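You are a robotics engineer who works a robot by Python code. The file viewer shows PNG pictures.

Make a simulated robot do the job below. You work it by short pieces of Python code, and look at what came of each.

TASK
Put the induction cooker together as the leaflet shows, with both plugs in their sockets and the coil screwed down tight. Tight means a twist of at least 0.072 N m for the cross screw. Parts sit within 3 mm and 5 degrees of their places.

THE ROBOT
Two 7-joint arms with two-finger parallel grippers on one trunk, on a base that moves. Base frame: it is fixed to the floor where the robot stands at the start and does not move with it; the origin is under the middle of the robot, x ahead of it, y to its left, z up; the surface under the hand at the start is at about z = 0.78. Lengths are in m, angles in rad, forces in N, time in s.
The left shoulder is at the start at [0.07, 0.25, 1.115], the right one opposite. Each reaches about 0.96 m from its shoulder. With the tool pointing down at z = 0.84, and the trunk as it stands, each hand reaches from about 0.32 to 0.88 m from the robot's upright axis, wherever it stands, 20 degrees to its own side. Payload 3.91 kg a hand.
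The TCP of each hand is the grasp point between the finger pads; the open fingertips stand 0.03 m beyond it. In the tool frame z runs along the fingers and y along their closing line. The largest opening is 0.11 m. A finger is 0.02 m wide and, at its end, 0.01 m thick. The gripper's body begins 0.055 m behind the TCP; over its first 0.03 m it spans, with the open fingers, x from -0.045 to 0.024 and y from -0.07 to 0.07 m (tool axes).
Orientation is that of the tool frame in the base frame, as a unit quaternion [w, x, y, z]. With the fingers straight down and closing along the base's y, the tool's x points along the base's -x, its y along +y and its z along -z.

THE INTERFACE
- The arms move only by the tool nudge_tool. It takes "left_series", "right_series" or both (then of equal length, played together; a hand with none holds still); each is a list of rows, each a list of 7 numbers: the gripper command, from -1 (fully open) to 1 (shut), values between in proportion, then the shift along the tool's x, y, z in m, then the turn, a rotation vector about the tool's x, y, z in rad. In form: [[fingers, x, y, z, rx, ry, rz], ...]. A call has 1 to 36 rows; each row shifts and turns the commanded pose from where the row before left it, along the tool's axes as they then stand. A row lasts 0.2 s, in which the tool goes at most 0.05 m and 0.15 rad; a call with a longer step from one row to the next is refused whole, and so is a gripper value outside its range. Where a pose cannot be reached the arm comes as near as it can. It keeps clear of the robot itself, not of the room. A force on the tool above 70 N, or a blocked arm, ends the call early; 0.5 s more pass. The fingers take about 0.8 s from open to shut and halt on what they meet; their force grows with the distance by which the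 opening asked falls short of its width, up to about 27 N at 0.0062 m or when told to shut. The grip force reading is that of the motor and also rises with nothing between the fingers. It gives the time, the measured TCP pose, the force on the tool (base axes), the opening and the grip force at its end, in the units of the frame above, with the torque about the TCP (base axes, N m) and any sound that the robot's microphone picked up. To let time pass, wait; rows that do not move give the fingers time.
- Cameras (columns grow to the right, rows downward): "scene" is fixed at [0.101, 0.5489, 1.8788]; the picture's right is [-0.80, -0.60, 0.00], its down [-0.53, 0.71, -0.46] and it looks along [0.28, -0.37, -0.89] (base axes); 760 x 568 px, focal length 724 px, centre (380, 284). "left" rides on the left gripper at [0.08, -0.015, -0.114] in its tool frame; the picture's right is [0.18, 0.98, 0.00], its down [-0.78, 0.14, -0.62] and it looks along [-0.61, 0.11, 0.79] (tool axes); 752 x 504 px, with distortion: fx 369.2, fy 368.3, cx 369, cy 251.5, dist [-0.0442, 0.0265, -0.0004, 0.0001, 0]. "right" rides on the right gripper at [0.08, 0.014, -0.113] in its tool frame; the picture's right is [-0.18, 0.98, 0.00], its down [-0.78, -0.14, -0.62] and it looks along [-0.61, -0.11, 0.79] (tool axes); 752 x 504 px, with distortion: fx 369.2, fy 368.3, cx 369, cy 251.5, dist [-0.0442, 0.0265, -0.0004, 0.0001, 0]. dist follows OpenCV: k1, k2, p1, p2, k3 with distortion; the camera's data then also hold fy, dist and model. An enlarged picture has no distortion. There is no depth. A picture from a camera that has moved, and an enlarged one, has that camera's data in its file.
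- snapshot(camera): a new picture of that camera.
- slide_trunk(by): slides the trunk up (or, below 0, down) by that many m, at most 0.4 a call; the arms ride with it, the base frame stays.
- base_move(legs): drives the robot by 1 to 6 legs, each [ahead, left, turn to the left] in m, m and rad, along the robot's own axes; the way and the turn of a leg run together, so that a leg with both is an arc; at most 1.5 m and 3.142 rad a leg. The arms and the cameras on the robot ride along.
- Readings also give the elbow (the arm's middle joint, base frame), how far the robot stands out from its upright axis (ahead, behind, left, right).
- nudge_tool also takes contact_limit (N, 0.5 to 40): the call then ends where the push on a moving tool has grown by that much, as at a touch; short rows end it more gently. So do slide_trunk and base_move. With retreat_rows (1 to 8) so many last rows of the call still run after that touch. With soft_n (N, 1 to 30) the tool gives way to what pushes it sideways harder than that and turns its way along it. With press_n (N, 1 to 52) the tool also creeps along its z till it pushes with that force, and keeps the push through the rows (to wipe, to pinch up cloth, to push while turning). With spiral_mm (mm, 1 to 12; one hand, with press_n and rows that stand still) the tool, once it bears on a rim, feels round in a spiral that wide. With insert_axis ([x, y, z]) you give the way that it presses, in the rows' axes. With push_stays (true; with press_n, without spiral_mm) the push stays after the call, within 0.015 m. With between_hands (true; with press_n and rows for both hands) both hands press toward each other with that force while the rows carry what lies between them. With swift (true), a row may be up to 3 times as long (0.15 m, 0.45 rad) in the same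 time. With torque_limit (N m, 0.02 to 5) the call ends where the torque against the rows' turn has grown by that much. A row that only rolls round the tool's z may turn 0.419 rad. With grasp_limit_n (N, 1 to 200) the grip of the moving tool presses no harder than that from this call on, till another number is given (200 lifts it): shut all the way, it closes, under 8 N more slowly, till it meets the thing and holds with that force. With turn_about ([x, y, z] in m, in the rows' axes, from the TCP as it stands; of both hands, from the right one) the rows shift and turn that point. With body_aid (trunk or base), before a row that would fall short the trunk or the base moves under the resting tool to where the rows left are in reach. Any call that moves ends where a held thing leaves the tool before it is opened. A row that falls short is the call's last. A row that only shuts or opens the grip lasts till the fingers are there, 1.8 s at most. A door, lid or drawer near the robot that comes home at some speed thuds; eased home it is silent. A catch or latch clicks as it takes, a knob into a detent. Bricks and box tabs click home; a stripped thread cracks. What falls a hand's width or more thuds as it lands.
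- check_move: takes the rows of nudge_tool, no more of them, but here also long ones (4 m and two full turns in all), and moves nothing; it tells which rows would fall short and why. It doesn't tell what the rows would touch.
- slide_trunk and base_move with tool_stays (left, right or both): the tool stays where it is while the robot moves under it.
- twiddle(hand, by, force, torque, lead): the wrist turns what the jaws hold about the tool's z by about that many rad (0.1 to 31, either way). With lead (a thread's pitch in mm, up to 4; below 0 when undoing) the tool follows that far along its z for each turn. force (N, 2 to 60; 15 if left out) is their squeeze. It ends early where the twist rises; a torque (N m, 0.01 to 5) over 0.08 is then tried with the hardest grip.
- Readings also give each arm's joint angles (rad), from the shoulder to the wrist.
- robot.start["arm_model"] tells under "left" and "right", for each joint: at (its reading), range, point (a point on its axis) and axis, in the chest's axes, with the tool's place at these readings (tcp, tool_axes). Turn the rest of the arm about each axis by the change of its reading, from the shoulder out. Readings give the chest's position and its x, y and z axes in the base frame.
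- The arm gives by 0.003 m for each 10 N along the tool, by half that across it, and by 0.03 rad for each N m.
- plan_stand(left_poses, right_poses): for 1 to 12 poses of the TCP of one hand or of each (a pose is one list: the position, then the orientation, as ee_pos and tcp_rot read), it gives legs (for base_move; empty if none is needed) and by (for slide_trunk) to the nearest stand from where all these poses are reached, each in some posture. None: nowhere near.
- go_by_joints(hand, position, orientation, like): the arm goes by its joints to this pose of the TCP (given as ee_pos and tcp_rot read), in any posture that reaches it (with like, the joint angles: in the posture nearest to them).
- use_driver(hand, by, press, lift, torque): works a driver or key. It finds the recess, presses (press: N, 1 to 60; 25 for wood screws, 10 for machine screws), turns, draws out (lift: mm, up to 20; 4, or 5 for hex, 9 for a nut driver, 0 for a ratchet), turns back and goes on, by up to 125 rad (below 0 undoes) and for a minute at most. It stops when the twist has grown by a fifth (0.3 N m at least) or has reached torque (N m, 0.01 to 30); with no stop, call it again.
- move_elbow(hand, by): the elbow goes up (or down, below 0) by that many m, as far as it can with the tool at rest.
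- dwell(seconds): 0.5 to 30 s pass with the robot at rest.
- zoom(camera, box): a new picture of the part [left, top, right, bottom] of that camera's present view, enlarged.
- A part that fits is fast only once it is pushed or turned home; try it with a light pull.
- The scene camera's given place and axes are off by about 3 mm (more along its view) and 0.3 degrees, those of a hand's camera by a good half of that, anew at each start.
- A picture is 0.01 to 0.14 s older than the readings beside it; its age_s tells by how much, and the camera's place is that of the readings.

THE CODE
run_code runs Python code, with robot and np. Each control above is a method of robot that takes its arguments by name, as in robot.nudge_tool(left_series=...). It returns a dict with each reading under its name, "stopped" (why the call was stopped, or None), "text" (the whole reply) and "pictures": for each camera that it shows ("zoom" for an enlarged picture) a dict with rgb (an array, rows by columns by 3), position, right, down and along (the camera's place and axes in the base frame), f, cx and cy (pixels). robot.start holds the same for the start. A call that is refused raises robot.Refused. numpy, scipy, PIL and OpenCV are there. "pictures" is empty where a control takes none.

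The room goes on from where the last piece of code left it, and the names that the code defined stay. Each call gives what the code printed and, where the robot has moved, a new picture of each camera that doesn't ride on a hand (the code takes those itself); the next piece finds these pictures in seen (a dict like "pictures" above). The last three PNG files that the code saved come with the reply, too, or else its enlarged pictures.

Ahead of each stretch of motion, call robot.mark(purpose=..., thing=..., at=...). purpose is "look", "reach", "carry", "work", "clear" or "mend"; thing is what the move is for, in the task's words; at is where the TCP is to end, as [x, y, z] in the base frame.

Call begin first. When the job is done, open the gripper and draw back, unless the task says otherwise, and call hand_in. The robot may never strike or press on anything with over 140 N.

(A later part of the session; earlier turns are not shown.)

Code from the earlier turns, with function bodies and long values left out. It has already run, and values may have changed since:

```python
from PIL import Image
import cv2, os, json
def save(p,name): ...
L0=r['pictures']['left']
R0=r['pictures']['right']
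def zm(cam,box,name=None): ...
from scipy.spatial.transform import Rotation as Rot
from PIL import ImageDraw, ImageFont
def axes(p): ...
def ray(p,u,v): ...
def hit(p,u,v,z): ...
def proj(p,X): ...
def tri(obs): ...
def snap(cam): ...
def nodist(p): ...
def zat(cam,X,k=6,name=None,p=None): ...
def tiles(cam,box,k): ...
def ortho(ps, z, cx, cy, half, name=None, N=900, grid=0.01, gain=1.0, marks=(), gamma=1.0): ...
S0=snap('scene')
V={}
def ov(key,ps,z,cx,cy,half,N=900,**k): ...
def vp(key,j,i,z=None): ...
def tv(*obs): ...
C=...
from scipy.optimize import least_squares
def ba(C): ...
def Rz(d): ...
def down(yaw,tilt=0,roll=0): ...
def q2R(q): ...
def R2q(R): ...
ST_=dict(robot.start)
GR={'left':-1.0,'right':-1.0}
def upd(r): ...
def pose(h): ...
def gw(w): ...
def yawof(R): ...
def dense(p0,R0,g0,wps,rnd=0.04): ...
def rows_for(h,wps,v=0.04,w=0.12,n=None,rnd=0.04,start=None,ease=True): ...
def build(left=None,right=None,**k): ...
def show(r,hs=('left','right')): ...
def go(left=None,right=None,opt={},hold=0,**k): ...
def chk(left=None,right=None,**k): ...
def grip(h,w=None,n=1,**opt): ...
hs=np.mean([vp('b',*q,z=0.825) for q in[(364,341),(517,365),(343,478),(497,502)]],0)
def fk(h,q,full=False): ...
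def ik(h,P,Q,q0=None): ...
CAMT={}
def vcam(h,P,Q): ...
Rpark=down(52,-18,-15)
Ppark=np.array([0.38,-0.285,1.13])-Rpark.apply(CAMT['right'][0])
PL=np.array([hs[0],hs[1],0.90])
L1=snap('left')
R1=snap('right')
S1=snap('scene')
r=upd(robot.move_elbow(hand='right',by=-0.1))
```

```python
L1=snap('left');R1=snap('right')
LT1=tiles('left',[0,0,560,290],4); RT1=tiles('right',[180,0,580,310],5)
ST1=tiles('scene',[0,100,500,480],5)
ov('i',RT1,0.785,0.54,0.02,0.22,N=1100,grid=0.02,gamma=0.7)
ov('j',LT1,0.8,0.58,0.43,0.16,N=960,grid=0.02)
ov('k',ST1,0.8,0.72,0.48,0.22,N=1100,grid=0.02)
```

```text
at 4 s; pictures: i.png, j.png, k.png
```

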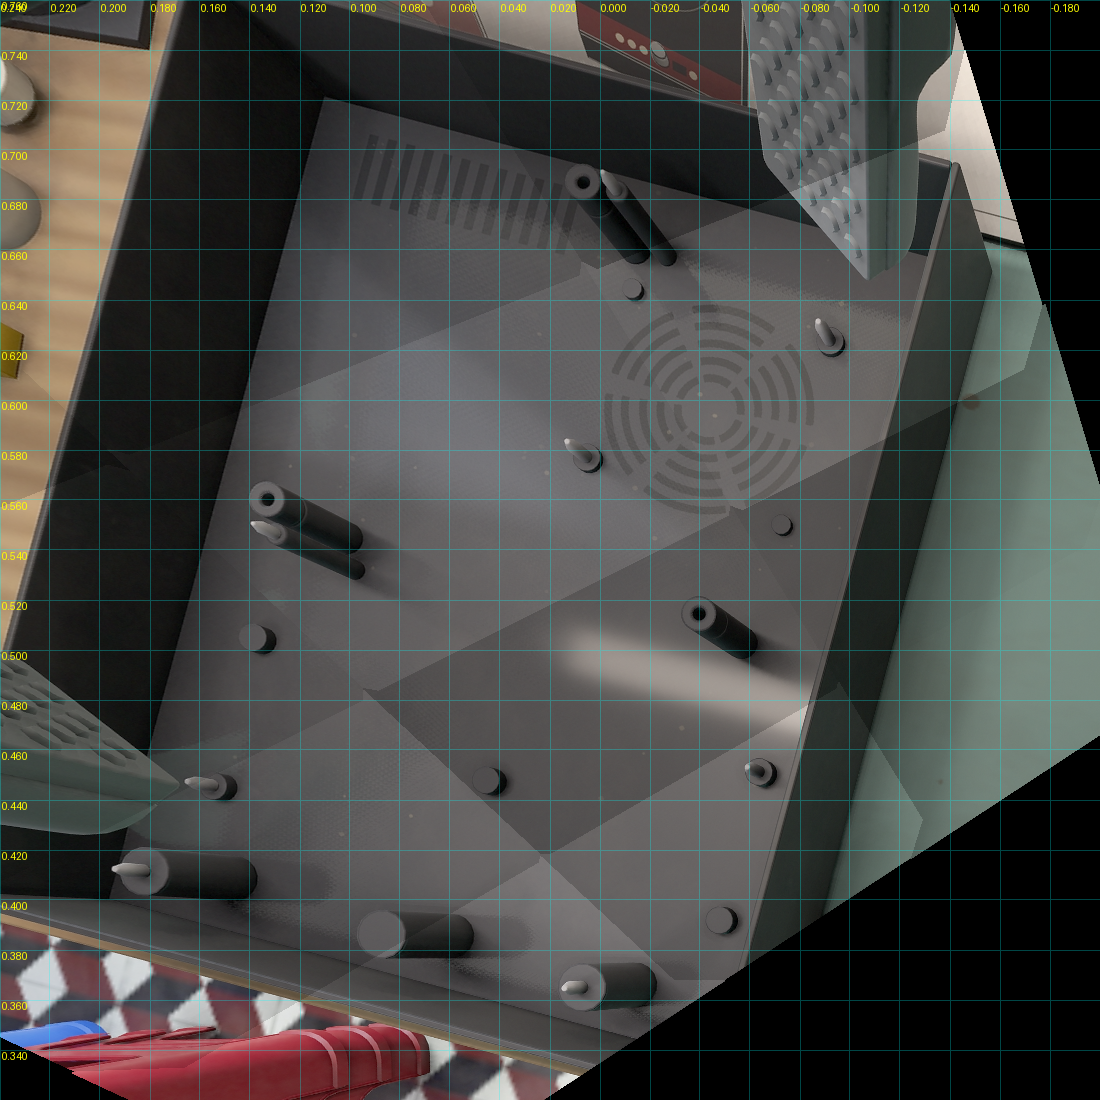

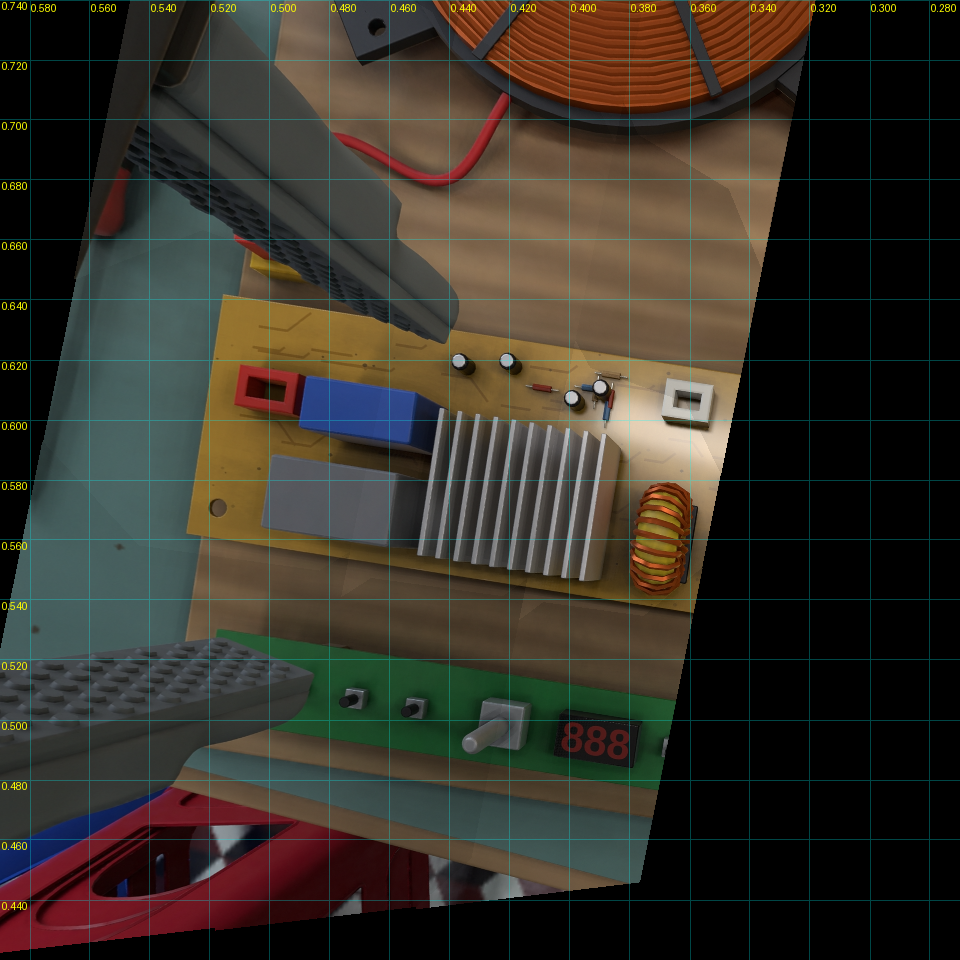

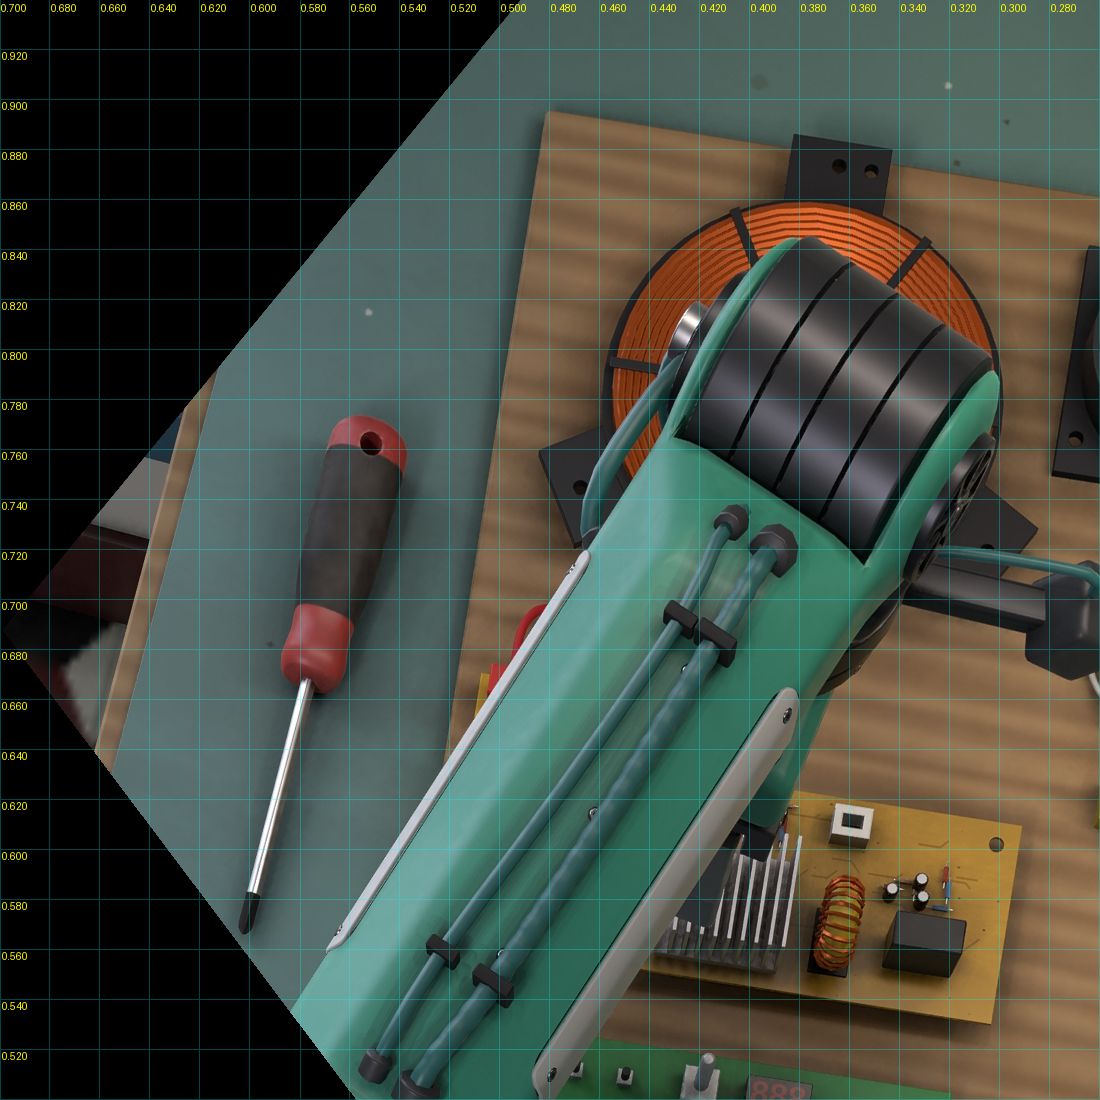

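```python
SH={}  # shots
def shot(name,cam,p): SH[name]=dict(cam=cam,o=np.array(p['position'],float),A=axes(p))
shot('S','scene',S0);shot('L0','left',L0);shot('R0','right',R0);shot('L1','left',L1);shot('R1','right',R1)
V['a']=dict(o=SH['S']['o'],z=0.8,cx=0.56,cy=0.39,half=0.16,N=960)
for k,s in dict(a='S',d='S',f='S',k='S',b='L0',g='L0',c='R0',e='R0',h='R0',i='R1',j='L1').items(): V[k]['shot']=s
OBS={}  # point name -> list of (shot, dir in camera frame)
def add(name,*obs):
    for k,j,i in obs:
        s=V[k]['shot']; d=vp(k,j,i)-V[k]['o']; A=V[k].get('A',SH[s]['A']); d=A.T@d; OBS.setdefault(name,[]).append((s,d/np.linalg.norm(d)))
def addpx(name,s,p,u,v):
    o,d=ray(p,u,v); OBS.setdefault(name,[]).append((s,axes(p).T@d))
nm=['mb_hR','mb_cFR','mb_cNR','mb_ws','mb_blk','wplug','cap1','cap2','cb_hL','shaft','hs_FR','knob','sensor','tabR','fanc','sp1','sp2','sp3','postF','postL','postR','pad1','pad2','pad3','grill','cFL','cFR','pinF','pinL','mpinR']
for n,c in zip(nm,C): add(n,*c)
OBS['cFL']=[]; add('cFL',('e',320,95),('i',324,97))
add('postF',('i',583,182));add('postL',('i',267,499));add('postR',('i',699,613));add('pad1',('i',632,288));add('pad2',('i',781,524));add('pad3',('i',253,637));add('grill',('i',709,409))
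add('pinF',('i',603,172));add('pinL',('i',252,524));add('mpinR',('i',748,768))
add('mpinL',('d',225,769),('i',186,782)); add('cpinL',('d',265,841),('i',113,869)); add('cpinR',('d',681,950),('i',563,987))
add('cpostM',('d',479,906),('i',381,934)); add('cpostL',('d',257,847),('i',144,871)); add('cpostR',('d',670,957),('i',582,987))
add('fpinL',('d',597,435),('e',587,446),('i',567,441)); add('fpinR',('e',837,327),('i',818,321))
add('pad4',('d',488,770),('i',486,780)); add('pad5',('d',723,909),('i',719,920))
add('mb_hL',('b',103,451),('j',218,508)); add('mb_cNL',('b',72,477),('j',187,533)); add('mb_cFL',('b',109,240),('j',223,294))
add('mb_ws',('j',714,384)); add('cap2',('j',600,387)); add('hs_FR',('j',604,435)); add('hs_NR',('a',491,476),('b',497,502),('j',583,580)); add('hs_FL',('a',363,320),('b',364,341),('j',442,409)); add('hs_NL',('a',342,453),('b',343,478),('j',420,555))
add('cap3',('a',351,288),('b',354,303),('j',459,361)); add('shaft',('j',470,744)); add('c_pinL',('g',168,594),('j',377,27)); add('sp4',('g',506,660),('h',449,651),('j',717,94)); add('sp5',('g',273,623),('h',218,614),('j',479,56))
add('sp2',('k',611,362));add('sp3',('k',734,210)); add('c_scrL',('g',154,557),('k',580,487))
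MT={c:np.zeros(6) for c in('scene','left','right')}; SN={}; PT={}
def cpose(s,mt=None,sn=None):
    h=SH[s]; m=(MT[h['cam']] if mt is None else mt)+(SN.get(s,np.zeros(6)) if sn is None else sn)
    return h['o']+h['A']@m[:3], h['A']@Rot.from_rotvec(m[3:]).as_matrix()
def tri2(ob):
    A=np.zeros((3,3));b=np.zeros(3)
    for s,d in ob:
        o,Am=cpose(s);d=Am@d;M=np.eye(3)-np.outer(d,d);A+=M;b+=M@o
    return np.linalg.solve(A,b)
ZK={}
def BA(verbose=True):
    names=[n for n in OBS if len({s for s,_ in OBS[n]})>=2]; shots=[s for s in SH if SH[s]['cam']!='scene']; cams=list(MT)
    ob=[(n,list(SH).index(s),d) for n,nn in enumerate(names) for s,d in OBS[nn]]
    pi=np.array([o[0] for o in ob]);si=np.array([o[1] for o in ob]);D=np.array([o[2] for o in ob])
    ns=len(shots)
    def f(x):
        mt=dict(zip(cams,x[:18].reshape(3,6))); sn=dict(zip(shots,x[18:18+6*ns].reshape(-1,6))); X=x[18+6*ns:].reshape(-1,3)
        cp=[cpose(s,mt[SH[s]['cam']],sn.get(s,np.zeros(6))) for s in SH]; O=np.array([c[0] for c in cp]);A=np.array([c[1] for c in cp])
        dd=np.einsum('nij,nj->ni',A[si],D); r=[(np.cross(X[pi]-O[si],dd)/0.0003).ravel()]
        r+=[mt['scene']/np.array([.003,.003,.005,.004,.004,.004])]+[mt[c]/np.array([.0015,.0015,.002,.0025,.0025,.0025]) for c in('left','right')]
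        r+=[sn[s]/np.array([.0003]*3+[.0007]*3) for s in shots]
        r+=[np.array([(X[names.index(n)][2]-z)/0.0004 for n,z in ZK.items() if n in names])]
        return np.concatenate(r)
    x0=np.concatenate([MT[c] for c in cams]+[SN.get(s,np.zeros(6)) for s in shots]+[tri2(OBS[n]) for n in names])
    s=least_squares(f,x0,x_scale=0.001,loss='soft_l1',f_scale=2.0); x=s.x
    for k,c in enumerate(cams): MT[c]=x[6*k:6*k+6]
    for k,c in enumerate(shots): SN[c]=x[18+6*k:24+6*k]
    X=x[18+6*ns:].reshape(-1,3); e=np.linalg.norm(s.fun[:3*len(ob)].reshape(-1,3),axis=1)*0.3
    for k,n in enumerate(names):
        PT[n]=X[k]
        if verbose is True or (verbose and n in verbose): print(n,X[k],np.round(e[pi==k],1))
    print({c:np.round(MT[c]*1000,1) for c in MT}); print({c:np.round(SN[c]*1000,1) for c in list(SN)[-4:]})
BA()
```

```text
mb_hR [0.5983 0.3013 0.8015] [0.  0.2 0.2]
mb_cFR [0.6059 0.2911 0.8006] [0.1 0.1 0. ]
mb_cNR [0.527  0.3033 0.8006] [0.2 0.2 0.1]
mb_ws [0.6089 0.3522 0.81  ] [0.1 0.5 0.2 0.2]
mb_blk [0.5584 0.3187 0.8239] [0.2 0.2 0. ]
wplug [0.6238 0.2373 0.8092] [0.  0.1 0.1]
cap1 [0.5814 0.3327 0.8085] [0.2 0.1 0.3]
cap2 [0.608  0.3886 0.8089] [0.1 0.1 0.1 0.1]
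cb_hL [0.514  0.5095 0.8016] [0. 0.]
shaft [0.4999 0.4206 0.8353] [0.1 0.2 0. ]
hs_FR [0.5894 0.3839 0.8274] [0.2 0.2 0. ]
knob [0.6741 0.2384 0.8022] [0.1 0.1 0. ]
sensor [0.717  0.2319 0.8002] [0.1 0.1]
tabR [0.7152 0.3053 0.8022] [0. 0.]
fanc [0.8315 0.166  0.7881] [0.1 0.1]
sp1 [0.8351 0.3297 0.8081] [0.2 0.2]
sp2 [0.7868 0.4558 0.8082] [0.1 0.  0.1]
sp3 [0.8476 0.4067 0.8079] [0.1 0.1 0.2]
postF [ 0.6627 -0.012   0.814 ] [0.1 0.1 0. ]
postL [0.5457 0.104  0.8143] [0.3 0.3 0.2]
postR [ 0.5039 -0.0548  0.8138] [0.  0.1 0.1]
pad1 [ 0.645  -0.0117  0.785 ] [0.  0.1 0.2]
pad2 [ 0.5505 -0.0715  0.7851] [0.1 0.1 0.1]
pad3 [0.5044 0.1377 0.7871] [0.  0.1 0. ]
grill [ 0.5974 -0.0419  0.7838] [0. 0. 0.]
cFL [0.7231 0.1133 0.7836] [0.1 0.1]
cFR [ 0.6554 -0.1529  0.7799] [0.1 0.1]
pinF [ 0.6596 -0.0244  0.8215] [0.1 0.1 0.1]
pinL [0.5324 0.1004 0.8224] [0.3 0.5 0.2]
mpinR [ 0.451  -0.0635  0.7954] [0.4 0.1 0.3]
mpinL [0.445  0.1539 0.7962] [0.1 0.1]
cpinL [0.4085 0.1485 0.8238] [0. 0.]
cpinR [ 0.3664 -0.012   0.8236] [0.1 0.1]
cpostM [0.3858 0.0616 0.8143] [0.1 0.1]
cpostL [0.4088 0.1482 0.8148] [0.1 0.1]
cpostR [ 0.366  -0.0125  0.8145] [0.2 0.2]
fpinL [0.5775 0.0064 0.7962] [0.2 0.3 0.1]
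fpinR [ 0.6242 -0.091   0.7962] [0.1 0.1]
pad4 [0.4477 0.0453 0.7865] [0. 0.]
pad5 [ 0.3919 -0.0481  0.7873] [0. 0.]
mb_hL [0.5702 0.5163 0.8021] [0.2 0.2]
mb_cNL [0.5618 0.5267 0.8018] [0. 0.]
mb_cFL [0.6405 0.5144 0.8022] [0.1 0.1]
hs_NR [0.5466 0.3902 0.8272] [0.1 0.2 0.1]
hs_FL [0.597  0.4317 0.8276] [0.1 0.1 0. ]
hs_NL [0.5541 0.4384 0.8274] [0.2 0.2 0.1]
cap3 [0.6163 0.4336 0.8096] [0. 0. 0.]
c_pinL [0.7274 0.4628 0.8034] [0.1 0.1]
sp4 [0.7021 0.3511 0.8081] [0.2 0.1 0.2]
sp5 [0.7148 0.4279 0.8076] [0.1 0.1 0.2]
c_scrL [0.7422 0.4675 0.8   ] [0. 0.]
{'scene': array([ 2.3,  1. , -1.4, -0.7,  0.7,  1.3]), 'left': array([ 0.2, -0.5,  0.5, -3.1,  1. ,  1.6]), 'right': array([ 0.7,  0.3,  0. , -0.1,  0.4, -1.5])}
{'L0': array([-0. ,  0.1, -0.1, -0.4, -0.1, -0. ]), 'R0': array([ 0. , -0. , -0.1,  0.1,  0.2, -0.3]), 'L1': array([ 0. , -0.2,  0.1,  0.2,  0.2,  0.1]), 'R1': array([ 0. ,  0. ,  0.1, -0.2, -0.1,  0.2])}
at 4 s; pictures: none, as the robot has not moved
```

```python
hs=np.mean([PT[k] for k in('hs_FR','hs_NR','hs_FL','hs_NL')],0)
def ang(a,b): d=np.array(b)-np.array(a); return np.degrees(np.arctan2(d[1],d[0]))
print(hs,ang(PT['mb_cNR'],PT['mb_cNL']),ang(PT['mb_cFR'],PT['mb_cFL']),ang(PT['mb_hR'],PT['mb_hL']),ang(PT['mpinR'],PT['mpinL']))
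def mark(p,t,at): robot.mark(purpose=p,thing=t,at=[float(x) for x in at])
G=np.array([hs[0],hs[1],0.8425]); mark('reach','main board',G)
r=go(left=[(G+[0,0,0.035],down(81.15),gw(0.062)),(G,)],v=0.03,rnd=0.015)
print(r['right_elbow'])
save(snap('left'),'l.png')
```

```text
[0.5718 0.411  0.8274] 81.14669800608674 81.1940934737996 97.45014412317742 91.57982723024993
t 6.2 stopped: None
left [0.5691 0.4117 0.8426] yaw 81.33 z [ 0.0015  0.0013 -1.    ] F [0.5, 0.2, 0.6] T [0.02, -0.01, 0.0] w 0.0622 g 0.1
left joints allow a turn about the tool's z of: [4.887, -0.873]|stops so far: 1
[0.3579, -0.5096, 1.0161]
at 6 s; pictures: scene, l.png
```

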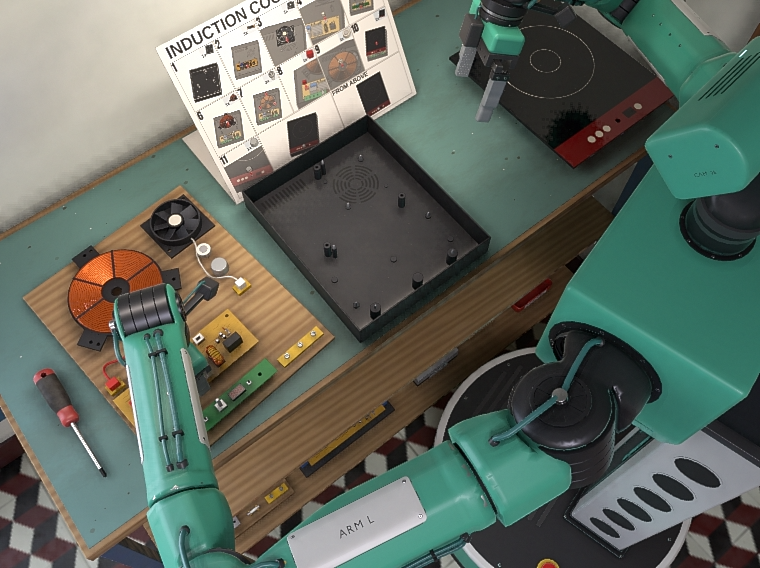

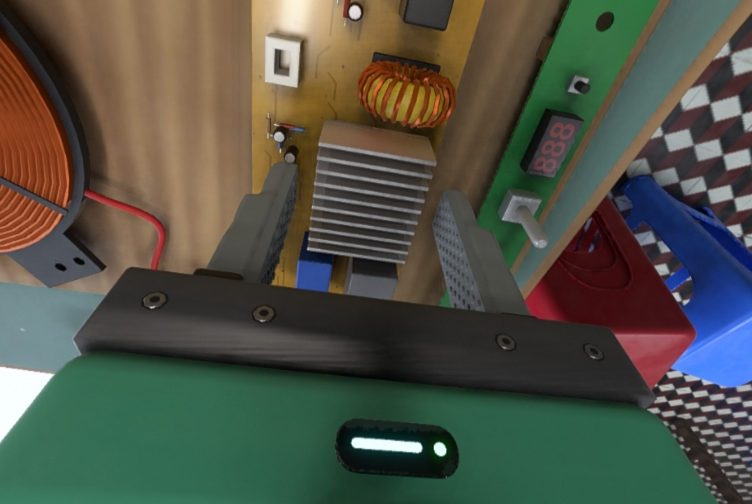

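```python
L2=snap('left'); LT2=tiles('left',[0,0,680,310],3); shot('L2','left',L2); P2=pose('left')
r=go(left=[(G,down(81.15),gw(0.052))],n=1)
r=grip('left',None)
L3=snap('left'); LT3=tiles('left',[230,0,500,300],3); shot('L3','left',L3); P3=pose('left')
ov('l',LT2,0.8015,0.585,0.39,0.12,N=960,grid=0.01); V['l']['shot']='L2'
ov('m',LT3,0.8015,0.585,0.39,0.12,N=960,grid=0.01); V['m']['shot']='L3'
```

```text
t 6.9 stopped: None
left [0.5735 0.4122 0.8422] yaw 81.24 z [ 0.0028 -0.0002 -1.    ] F [0.6, 0.6, -1.0] T [0.03, 0.0, 0.0] w 0.0519 g 0.0
left joints allow a turn about the tool's z of: [4.887, -0.873]|stops so far: 1
t 7.9 stopped: None
left [0.5736 0.4122 0.8422] yaw 81.33 z [ 0.  0. -1.] F [-0.9, 0.7, 0.7] T [-0.01, 0.02, -0.04] w 0.0438 g 27.6
left joints allow a turn about the tool's z of: [4.887, -0.873]|stops so far: 1
at 8 s; pictures: scene, l.png, m.png
```

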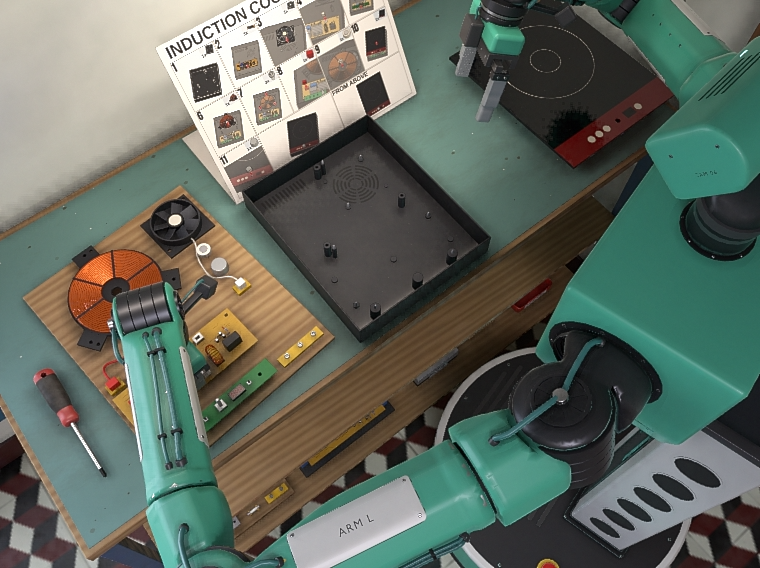

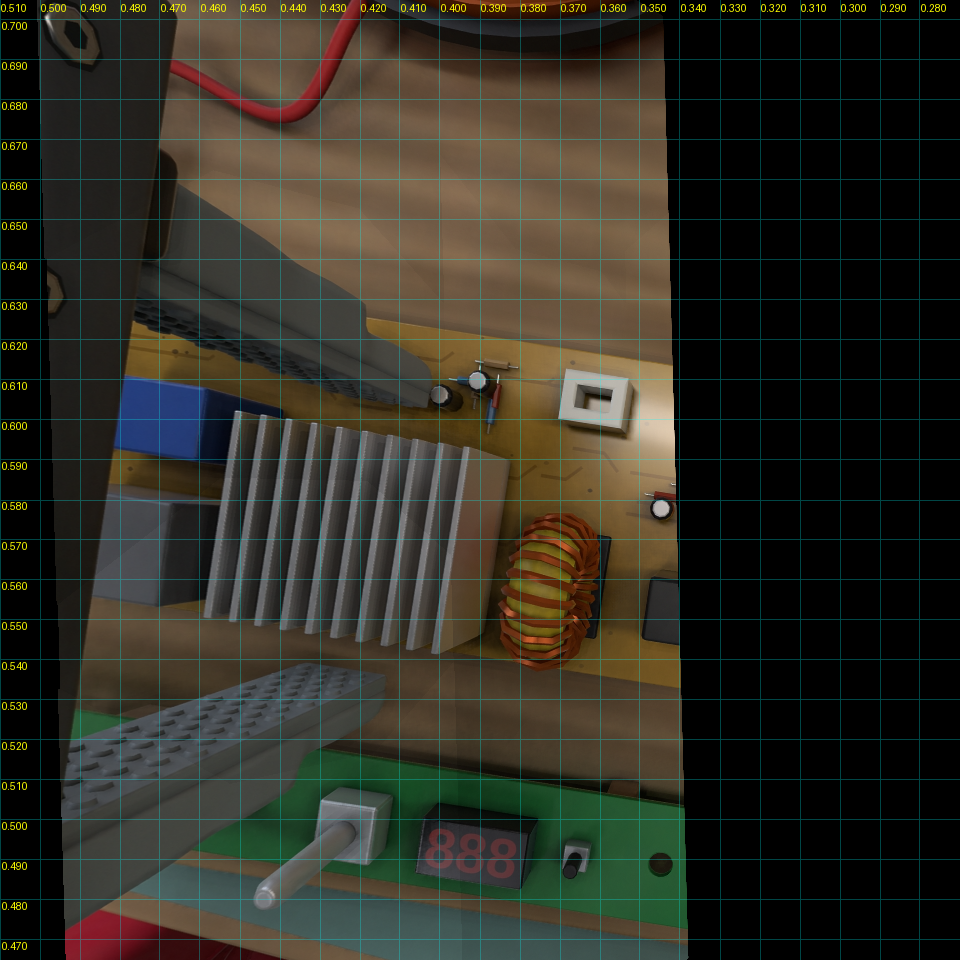

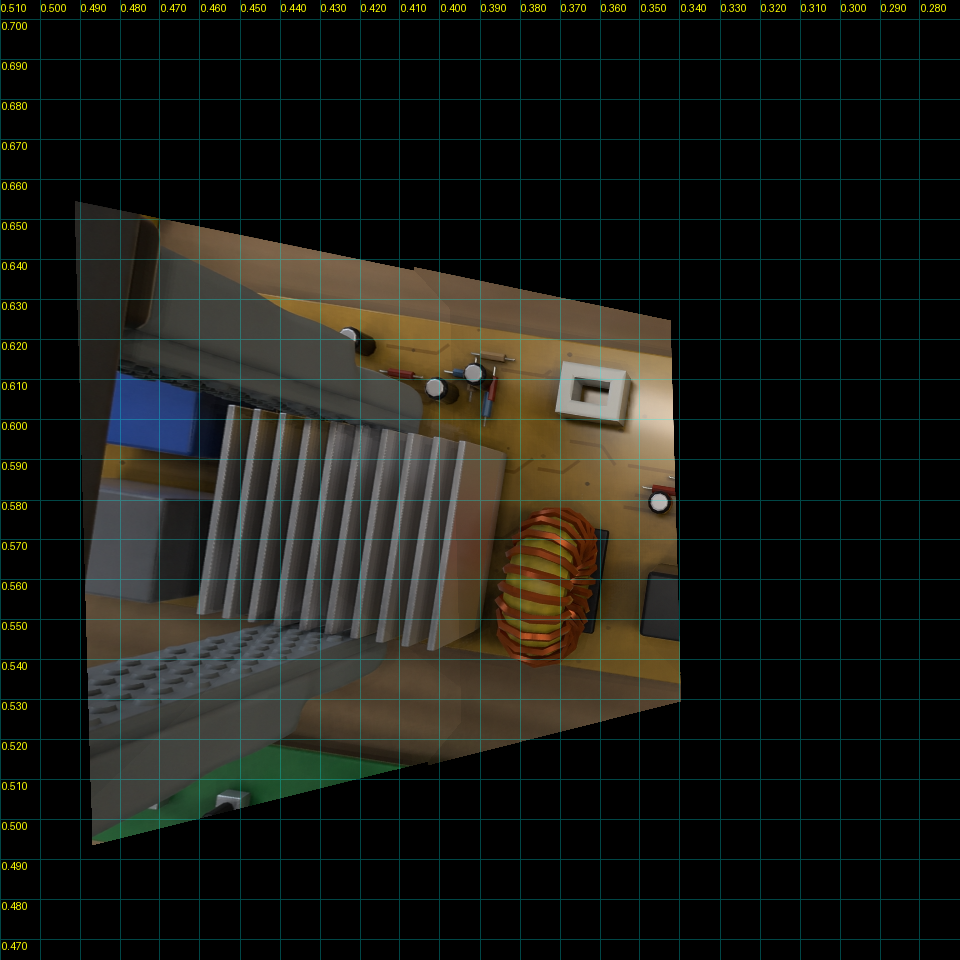

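```python
def camt(p,PQ): P,Q=PQ; return Q.inv().apply(np.array(p['position'])-P), Rot.from_matrix(CAMT['left'][1].T@Q.inv().as_matrix()@axes(p)).as_rotvec()
print(CAMT['left'][0],camt(L2,P2),camt(L3,P3))
z=zat('scene',PT['mb_hR']+[-0.03,0.02,0],6)
a=ortho(ST1,0.8015,0.57,0.33,0.05,N=500);b=ortho(z,0.8015,0.57,0.33,0.05,N=500)
Image.fromarray(np.hstack([a,b]).astype('uint8')).save('o1.png')
def gray(a): return cv2.cvtColor(a.astype('float32'),cv2.COLOR_RGB2GRAY)
def shift(a,b,box,m=25):
    l,t,r_,bt=box; res=cv2.matchTemplate(gray(b)[t-m:bt+m,l-m:r_+m],gray(a)[t:bt,l:r_],cv2.TM_CCOEFF_NORMED); _,mx,_,loc=cv2.minMaxLoc(res); return loc[0]-m,loc[1]-m,round(mx,2)
print(shift(a,b,(340,50,460,150)),shift(a,b,(200,250,420,400)))
```

```text
[ 0.0805 -0.0125 -0.1133] (array([ 0.0778, -0.0159, -0.1116]), array([ 0.0028, -0.0002, -0.0005])) (array([ 0.0785, -0.0145, -0.1137]), array([ 0.0023,  0.0013, -0.0007]))
(2, -8, 0.99) (2, -9, 1.0)
at 8 s; pictures: o1.png
```

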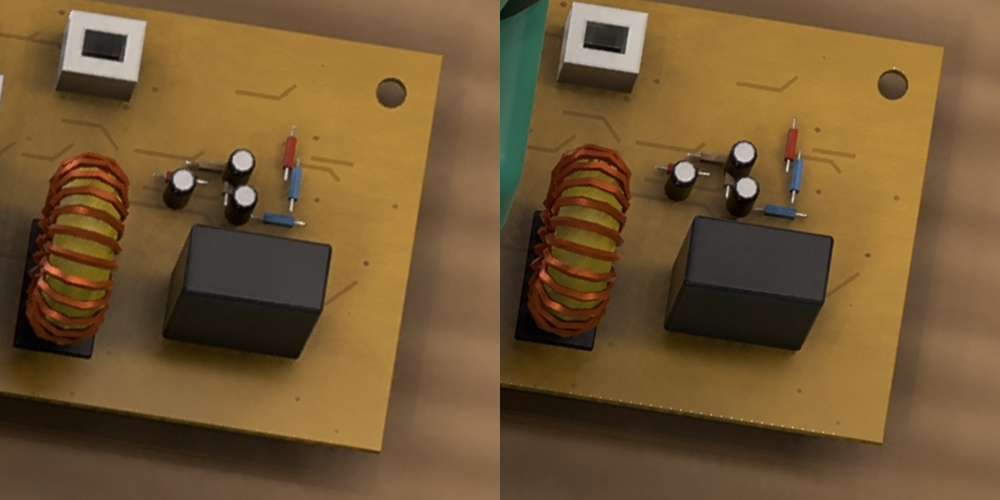

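```python
print(np.array(L3['position'])-np.array(L2['position']), G-P2[0], Rot.from_matrix(axes(L3)@axes(L2).T).as_rotvec())
a=ortho(LT2,0.8015,0.585,0.39,0.12,N=960);b=ortho(LT3,0.8015,0.585,0.39,0.12,N=960)
print('board',shift(a,b,(545,350,645,445)),shift(a,b,(500,510,620,670)))
a=ortho(L2,0.8015,0.585,0.39,0.16,N=1280);b=ortho(L3,0.8015,0.585,0.39,0.16,N=1280)
print('green',shift(a,b,(570,950,760,1060)),'coil',shift(a,b,(450,60,760,220)))
for i in range(3):
    r=robot.snapshot(camera='left'); print(r.keys() if i==0 else '',r['pictures']['left']['position'],r.get('left_ee_pos'))
print(snap('right')['position'],R1['position'])
```

```text
[0.0032 0.0002 0.0018] [ 0.0027 -0.0007 -0.0001] [-0.0009  0.0025  0.0011]
board (-3, -7, 0.99) (-3, -4, 0.93)
green (-4, 4, 0.98) coil (-7, -5, 0.9)
dict_keys(['stopped', 'text', 'taken', 'pictures']) [0.5761 0.3324 0.9559] None
 [0.5761 0.3324 0.9559] None
 [0.5761 0.3324 0.9559] None
[ 0.3788 -0.2402  1.1429] [ 0.3786 -0.2403  1.1429]
at 8 s; pictures: none, as the robot has not moved
```

```python
MN={'left':(np.array([0.08,-0.015,-0.114]),None),'right':(np.array([0.08,0.014,-0.113]),None)}
def nomA(s):
    al=np.array([-0.6071,s*0.1088,0.7871]); 
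    th=np.radians(38); ph=np.radians(10.2)*s
    al=np.array([-np.sin(th)*np.cos(ph),np.sin(th)*np.sin(ph),np.cos(th)]); rt=np.array([np.sin(ph),np.cos(ph),0]); return np.array([rt,np.cross(al,rt),al]).T
MA={'left':nomA(1),'right':nomA(-1)}; print(MA['left'],MA['right'])
def tcp_from_cam(h,p):
    Q=Rot.from_matrix(axes(p)@MA[h].T); return np.array(p['position'])-Q.apply(MN[h][0]),Q
def reading(h): return np.array(ST_[h+'_ee_pos'],float),q2R(ST_[h+'_tcp_rot'])
def meas(h):
    P1,Q1=reading(h); P2_,Q2=tcp_from_cam(h,snap(h)); return (P1+P2_)/2,Rot.concatenate([Q1,Q2]).mean()
CMD={};VAR={}
def reset(h): CMD[h]=meas(h); VAR[h]=0.5
reset('left');reset('right')
CMD['left']=((CMD['left'][0]+((P2[0]+tcp_from_cam('left',L2)[0])/2+G-P2[0]))/2,CMD['left'][1]); VAR['left']=0.25
print(CMD['left'][0],yawof(CMD['left'][1]),CMD['left'][1].apply([0,0,1]))
def pose(h): return CMD[h]
def adv(h,rows):
    P,Q=CMD[h]
    for r_ in rows: P=P+Q.apply(r_[1:4]); Q=Q*Rot.from_rotvec(r_[4:7])
    CMD[h]=(P,Q)
def fuse(h,q=0.05):
    VAR[h]+=q; k=VAR[h]/(VAR[h]+0.5); P,Q=CMD[h]; Pm,Qm=meas(h); e=Pm-P; er=(Qm*Q.inv()).as_rotvec()
    if np.linalg.norm(e)>0.005 or np.linalg.norm(er)>0.02: print('!! large residual',h,e,er)
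    CMD[h]=(P+k*e,Rot.from_rotvec(k*er)*Q); VAR[h]*=(1-k); return e,er
def show(r,hs=('left','right')):
    print('t',r.get('t'),'stopped:',r['stopped'])
    for h in hs:
        p,R=reading(h); print(h,'read',p,'cmd',CMD[h][0],'yaw %.2f/%.2f'%(yawof(R),yawof(CMD[h][1])),'z',R.apply([0,0,1]),'F',r.get(h+'_force'),'T',r.get(h+'_torque'),'w',r.get(h+'_width'),'g',r.get(h+'_gripper_force'),'elb',r.get(h+'_elbow'))
    ex=[l for l in r['text'].split('\n') if not any(l.startswith(x) for x in('t:','left_','right_','trunk travel','robot x','stands out','chest ','stops so far'))]
    ex+=['%s: %s'%(k,v) for k,v in r.items() if 'mean' in k]
    if ex: print('|'.join(ex))
def run(b,opt={},free=True):
    r=upd(robot.nudge_tool(**b,**opt)); hs=[h[:-7] for h in b]
    for h in hs:
        GR[h]=b[h+'_series'][-1][0]
        if r['stopped'] or any(k in opt for k in('press_n','soft_n','turn_about')): reset(h)
        else:
            adv(h,b[h+'_series'])
            d=sum(np.linalg.norm(x[1:4]) for x in b[h+'_series'])
            if free and d>0.0005: fuse(h,0.02+d*0.8)
    show(r,hs); return r
def go(left=None,right=None,opt={},hold=0,free=True,**k):
    b=build(left,right,**k)
    for h in b: b[h]+=[[b[h][-1][0],0,0,0,0,0,0]]*hold
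    return run(b,opt,free)
def grip(h,w=None,n=1,**opt):
    return run({h+'_series':[[1.0 if w is None else gw(w),0,0,0,0,0,0]]*n},opt)
def fit2(src,dst):
    src=np.array(src)[:,:2];dst=np.array(dst)[:,:2];a=src-src.mean(0);b=dst-dst.mean(0)
    th=np.arctan2((a[:,0]*b[:,1]-a[:,1]*b[:,0]).sum(),(a*b).sum()); R=Rz(np.degrees(th))
    t=np.r_[dst.mean(0),0]-R.apply(np.r_[src.mean(0),0]); return R,t
sh=np.array([0.0017,-0.0004,0]); Rm,tm=fit2([PT['mb_hL']+sh,PT['mb_hR']+sh],[PT['mpinL'],PT['mpinR']])
Pg,Qg=CMD['left']; Pt=Rm.apply(Pg)+tm; Qt=down(yawof(Rm*Qg)); print(Pt,yawof(Qt))
mark('carry','main board',[Pt[0],Pt[1],Pg[2]-0.013])
wp=[(Pg+[0,0,0.075],Qg),([Pt[0],Pt[1],Pg[2]+0.075],Qt),(Pt+[0,0,0.007],Qt)]
chk(left=wp)
r=go(left=wp,rnd=0.035)
save(snap('left'),'l.png');save(snap('right'),'r.png')
```

```text
[[ 0.1771 -0.7756 -0.6059]
 [ 0.9842  0.1395  0.109 ]
 [ 0.     -0.6157  0.788 ]] [[-0.1771 -0.7756 -0.6059]
 [ 0.9842 -0.1395 -0.109 ]
 [ 0.     -0.6157  0.788 ]]
[0.5729 0.4124 0.8416] 81.35920926270508 [-0.0001 -0.0005 -1.    ]
[0.4355 0.0505 0.8416] 75.48889236977757
rows 15
every row is in reach
t 12.0 stopped: None
left read [0.4334 0.0499 0.8525] cmd [0.4345 0.0505 0.8503] yaw 75.30/75.38 z [ 0.  0. -1.] F [-0.7, -0.3, -3.3] T [0.01, -0.01, -0.01] w 0.0438 g 27.6 elb [0.4192, 0.4167, 1.0233]
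left joints allow a turn about the tool's z of: [5.934, -0.175]
at 12 s; pictures: scene, l.png, r.png
```

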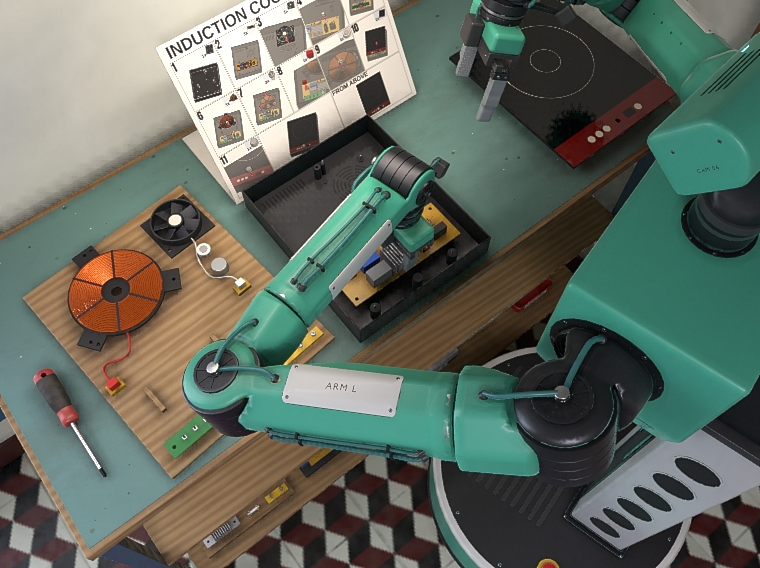

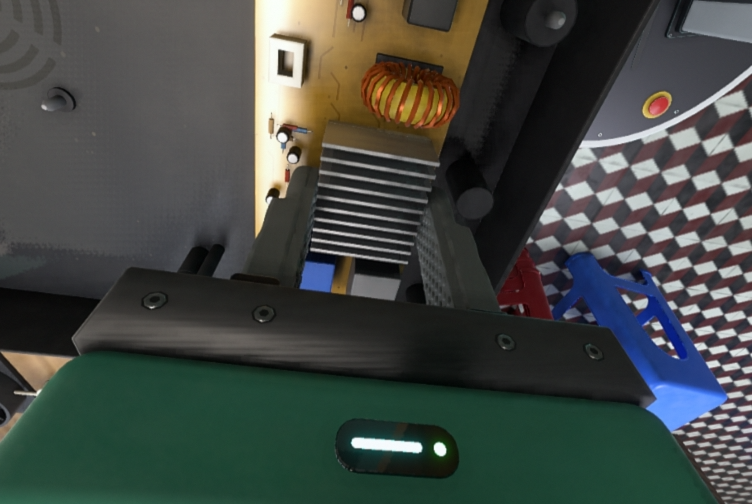

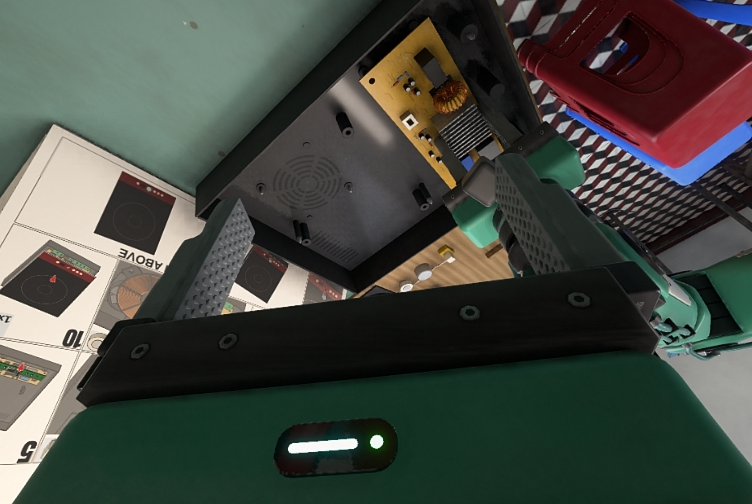

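```python
def cor(p,cam,s=None,dxyz=None):
    if isinstance(p,list): return [cor(q,cam,s,dxyz) for q in p]
    m=MT[cam]+(SN.get(s,np.zeros(6)) if s else 0); A=axes(p); o=np.array(p['position'])+A@m[:3]; A=A@Rot.from_rotvec(m[3:]).as_matrix()
    if dxyz is not None: o=o+np.array(dxyz)
    d=dict(p); d.update(position=o,right=A[:,0],down=A[:,1],along=A[:,2]); return d
def panel(items,name='o1.png',N=480,cols=2,grid=0.005,**k):
    ims=[]
    for n,(key,ps,z,c,half,mk) in enumerate(items):
        if isinstance(ps,dict): ps=[ps]
        ortho(ps,z,c[0],c[1],half,'/tmp/t.png',N=N,grid=grid,marks=mk,**k); im=Image.open('/tmp/t.png').convert('RGB'); ImageDraw.Draw(im).text((N-60,N-14),key,fill=(255,255,255)); ims.append(np.array(im))
        V[key]=dict(o=np.array(ps[0]['position'],float),z=z,cx=c[0],cy=c[1],half=half,N=N,A=axes(ps[0]),off=((n%cols)*N,(n//cols)*N))
    while len(ims)%cols: ims.append(np.zeros_like(ims[0]))
    Image.fromarray(np.vstack([np.hstack(ims[i:i+cols]) for i in range(0,len(ims),cols)])).save(name)
def vp(key,j,i,z=None):
    v=V[key]; s=2*v['half']/v['N']; oj,oi=v.get('off',(0,0)); j-=oj;i-=oi
    X=np.array([v['cx']+v['half']-i*s,v['cy']+v['half']-j*s,v['z']])
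    if z is not None:
        d=X-v['o']; X=v['o']+d*(z-v['o'][2])/d[2]
    return X
def Z(cam,X,k=6): return cor(zat(cam,X,k),cam)
def reg(new,ref,z,c,half,N=400,m=30):
    a=gray(ortho(ref,z,c[0],c[1],half,N=N));b=gray(ortho(new,z,c[0],c[1],half,N=N))
    res=cv2.matchTemplate(b,a[m:-m,m:-m],cv2.TM_CCOEFF_NORMED); _,mx,_,(j,i)=cv2.minMaxLoc(res)
    def sub(l,c_,r_): return 0.5*(l-r_)/(l-2*c_+r_)
    if 0<i<2*m and 0<j<2*m: i,j=i+sub(*res[i-1:i+2,j]),j+sub(*res[i,j-1:j+2])
    s=2*half/N; return np.array([(i-m)*s,(j-m)*s,0]),round(float(mx),2)   # add to the new camera's place
RREF=cor(RT1,'right','R1')
def regR(c=None,z=0.7838,half=0.03):
    c=PT['grill'] if c is None else c
    d,q=reg(Z('right',c,4),RREF,z,c,half); print('right cam shift',d,q); return d
dR=regR()
zb=CMD['left'][0][2]-(Pg[2]-0.8015); print(zb)
hL=np.r_[PT['mpinL'][:2],zb];hR=np.r_[PT['mpinR'][:2],zb]
panel([('p1',Z('scene',hL),zb,hL,0.02,[hL]),('p2',Z('scene',hR),zb,hR,0.02,[hR]),('p3',cor(zat('right',hR),'right',None,dR),zb,hR,0.02,[hR]),('p4',cor(ST1,'scene'),0.7875,hL,0.02,[hL])])
```

```text
right cam shift [-0.0007  0.0008  0.    ] 0.92
0.8101828861791959
at 12 s; pictures: t.png, o1.png
```

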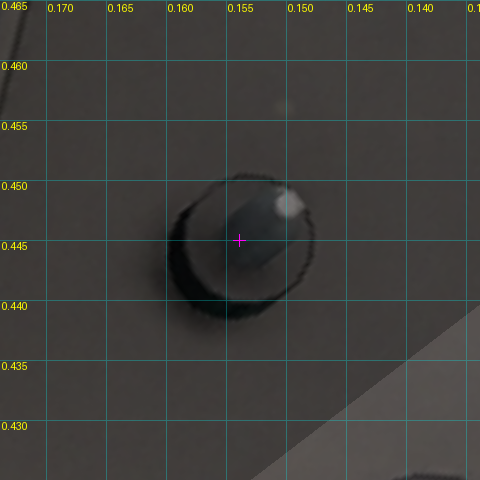

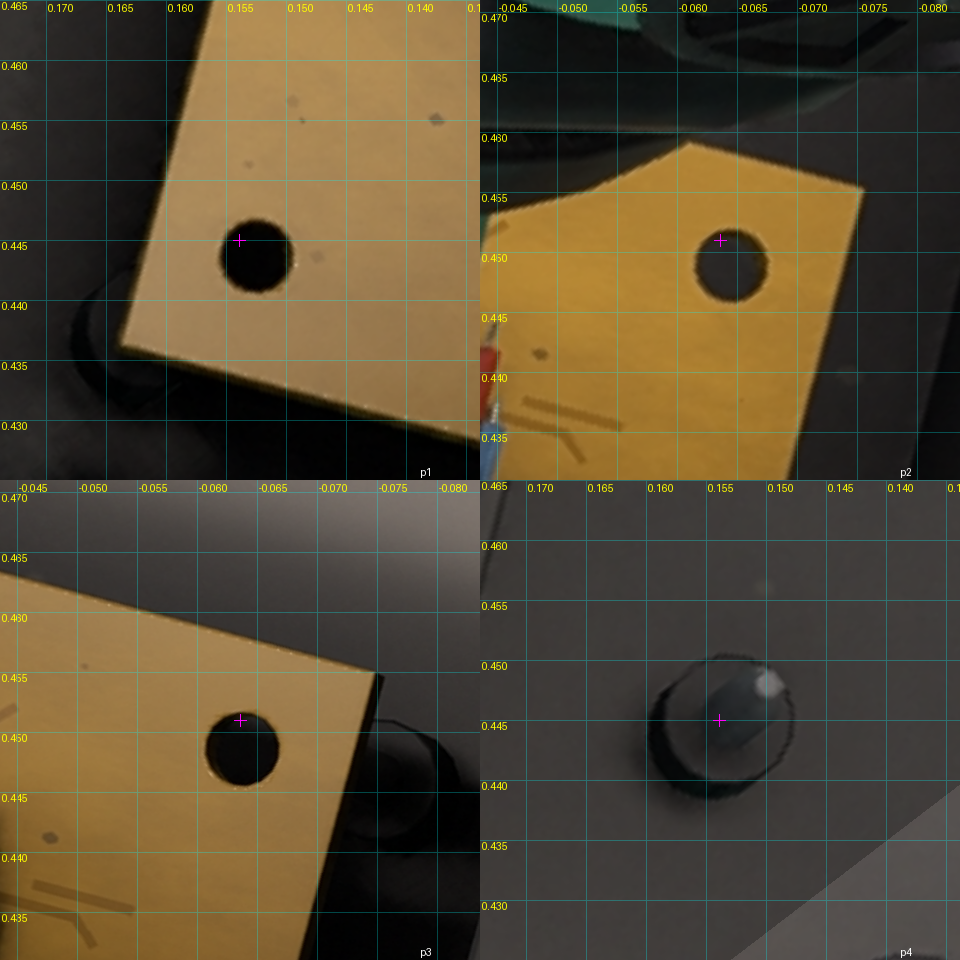

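```python
_ortho=ortho
def panel(items,name='o1.png',N=480,cols=2,grid=0.005,**k):
    ims=[]
    for n,(key,ps,z,c,half,mk) in enumerate(items):
        if isinstance(ps,dict): ps=[ps]
        im=Image.fromarray(ortho(ps,z,c[0],c[1],half,None,N=N,**k).astype('uint8')).convert('RGBA'); o_=Image.new('RGBA',im.size,(0,0,0,0)); d=ImageDraw.Draw(o_); s=2*half/N; cx,cy=c[0],c[1]
        g=grid if half<0.04 else (0.01 if half<0.08 else 0.02)
        if grid:
            for x in np.arange(np.ceil((cx-half)/g),np.floor((cx+half)/g)+1)*g:
                i=(cx+half-x)/s; d.line([(0,i),(N,i)],fill=(0,255,255,50)); d.text((2,i),'%.3f'%x,fill=(255,255,0,255))
            for y in np.arange(np.ceil((cy-half)/g),np.floor((cy+half)/g)+1)*g:
                j=(cy+half-y)/s; d.line([(j,0),(j,N)],fill=(0,255,255,50)); d.text((j+1,2),'%.3f'%y,fill=(255,255,0,255))
        for m in mk:
            i=(cx+half-m[0])/s;j=(cy+half-m[1])/s
            d.line([(j-6,i),(j+6,i)],fill=(255,0,255,255));d.line([(j,i-6),(j,i+6)],fill=(255,0,255,255))
        d.text((N-60,N-14),key,fill=(255,255,255,255)); ims.append(np.array(Image.alpha_composite(im,o_).convert('RGB')))
        V[key]=dict(o=np.array(ps[0]['position'],float),z=z,cx=c[0],cy=c[1],half=half,N=N,A=axes(ps[0]),off=((n%cols)*N,(n//cols)*N))
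    while len(ims)%cols: ims.append(np.zeros_like(ims[0]))
    Image.fromarray(np.vstack([np.hstack(ims[i:i+cols]) for i in range(0,len(ims),cols)])).save(name)
P,Q=CMD['left']; P1=P+[0.0019,0.0008,-0.006]; Q1=Rz(0.2)*Q
r=go(left=[(P1,Q1),(P1+[0,0,-0.0185],Q1)],v=0.004,rnd=0.002,opt=dict(contact_limit=6))
hL=np.r_[PT['mpinL'][:2],0.7886];hR=np.r_[PT['mpinR'][:2],0.7886]; dR=regR()
panel([('p1',Z('scene',hL),0.7886,hL,0.02,[hL]),('p2',Z('scene',hR),0.7886,hR,0.02,[hR]),('p3',cor(zat('right',hR),'right',None,dR),0.7886,hR,0.02,[hR])])
```

```text
t 14.3 stopped: stopped in row 9 (left hand): the force on the tool changed by as much as was asked; the commanded pose now lies on the row's line, as far along as the tool got
left read [0.4342 0.0496 0.8313] cmd [0.435  0.0505 0.831 ] yaw 75.30/75.34 z [ 0.  0. -1.] F [-0.9, -2.0, -0.6] T [0.16, 0.07, 0.06] w 0.0438 g 27.0 elb [0.4153, 0.4205, 1.0124]
left joints allow a turn about the tool's z of: [5.934, -0.175]|stopped in row 9 (left hand): the force on the tool changed by as much as was asked; the commanded pose now lies on the row's line, as far along as the tool got
right cam shift [-0.0007  0.0007  0.    ] 0.93
at 14 s; pictures: scene, o1.png
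```

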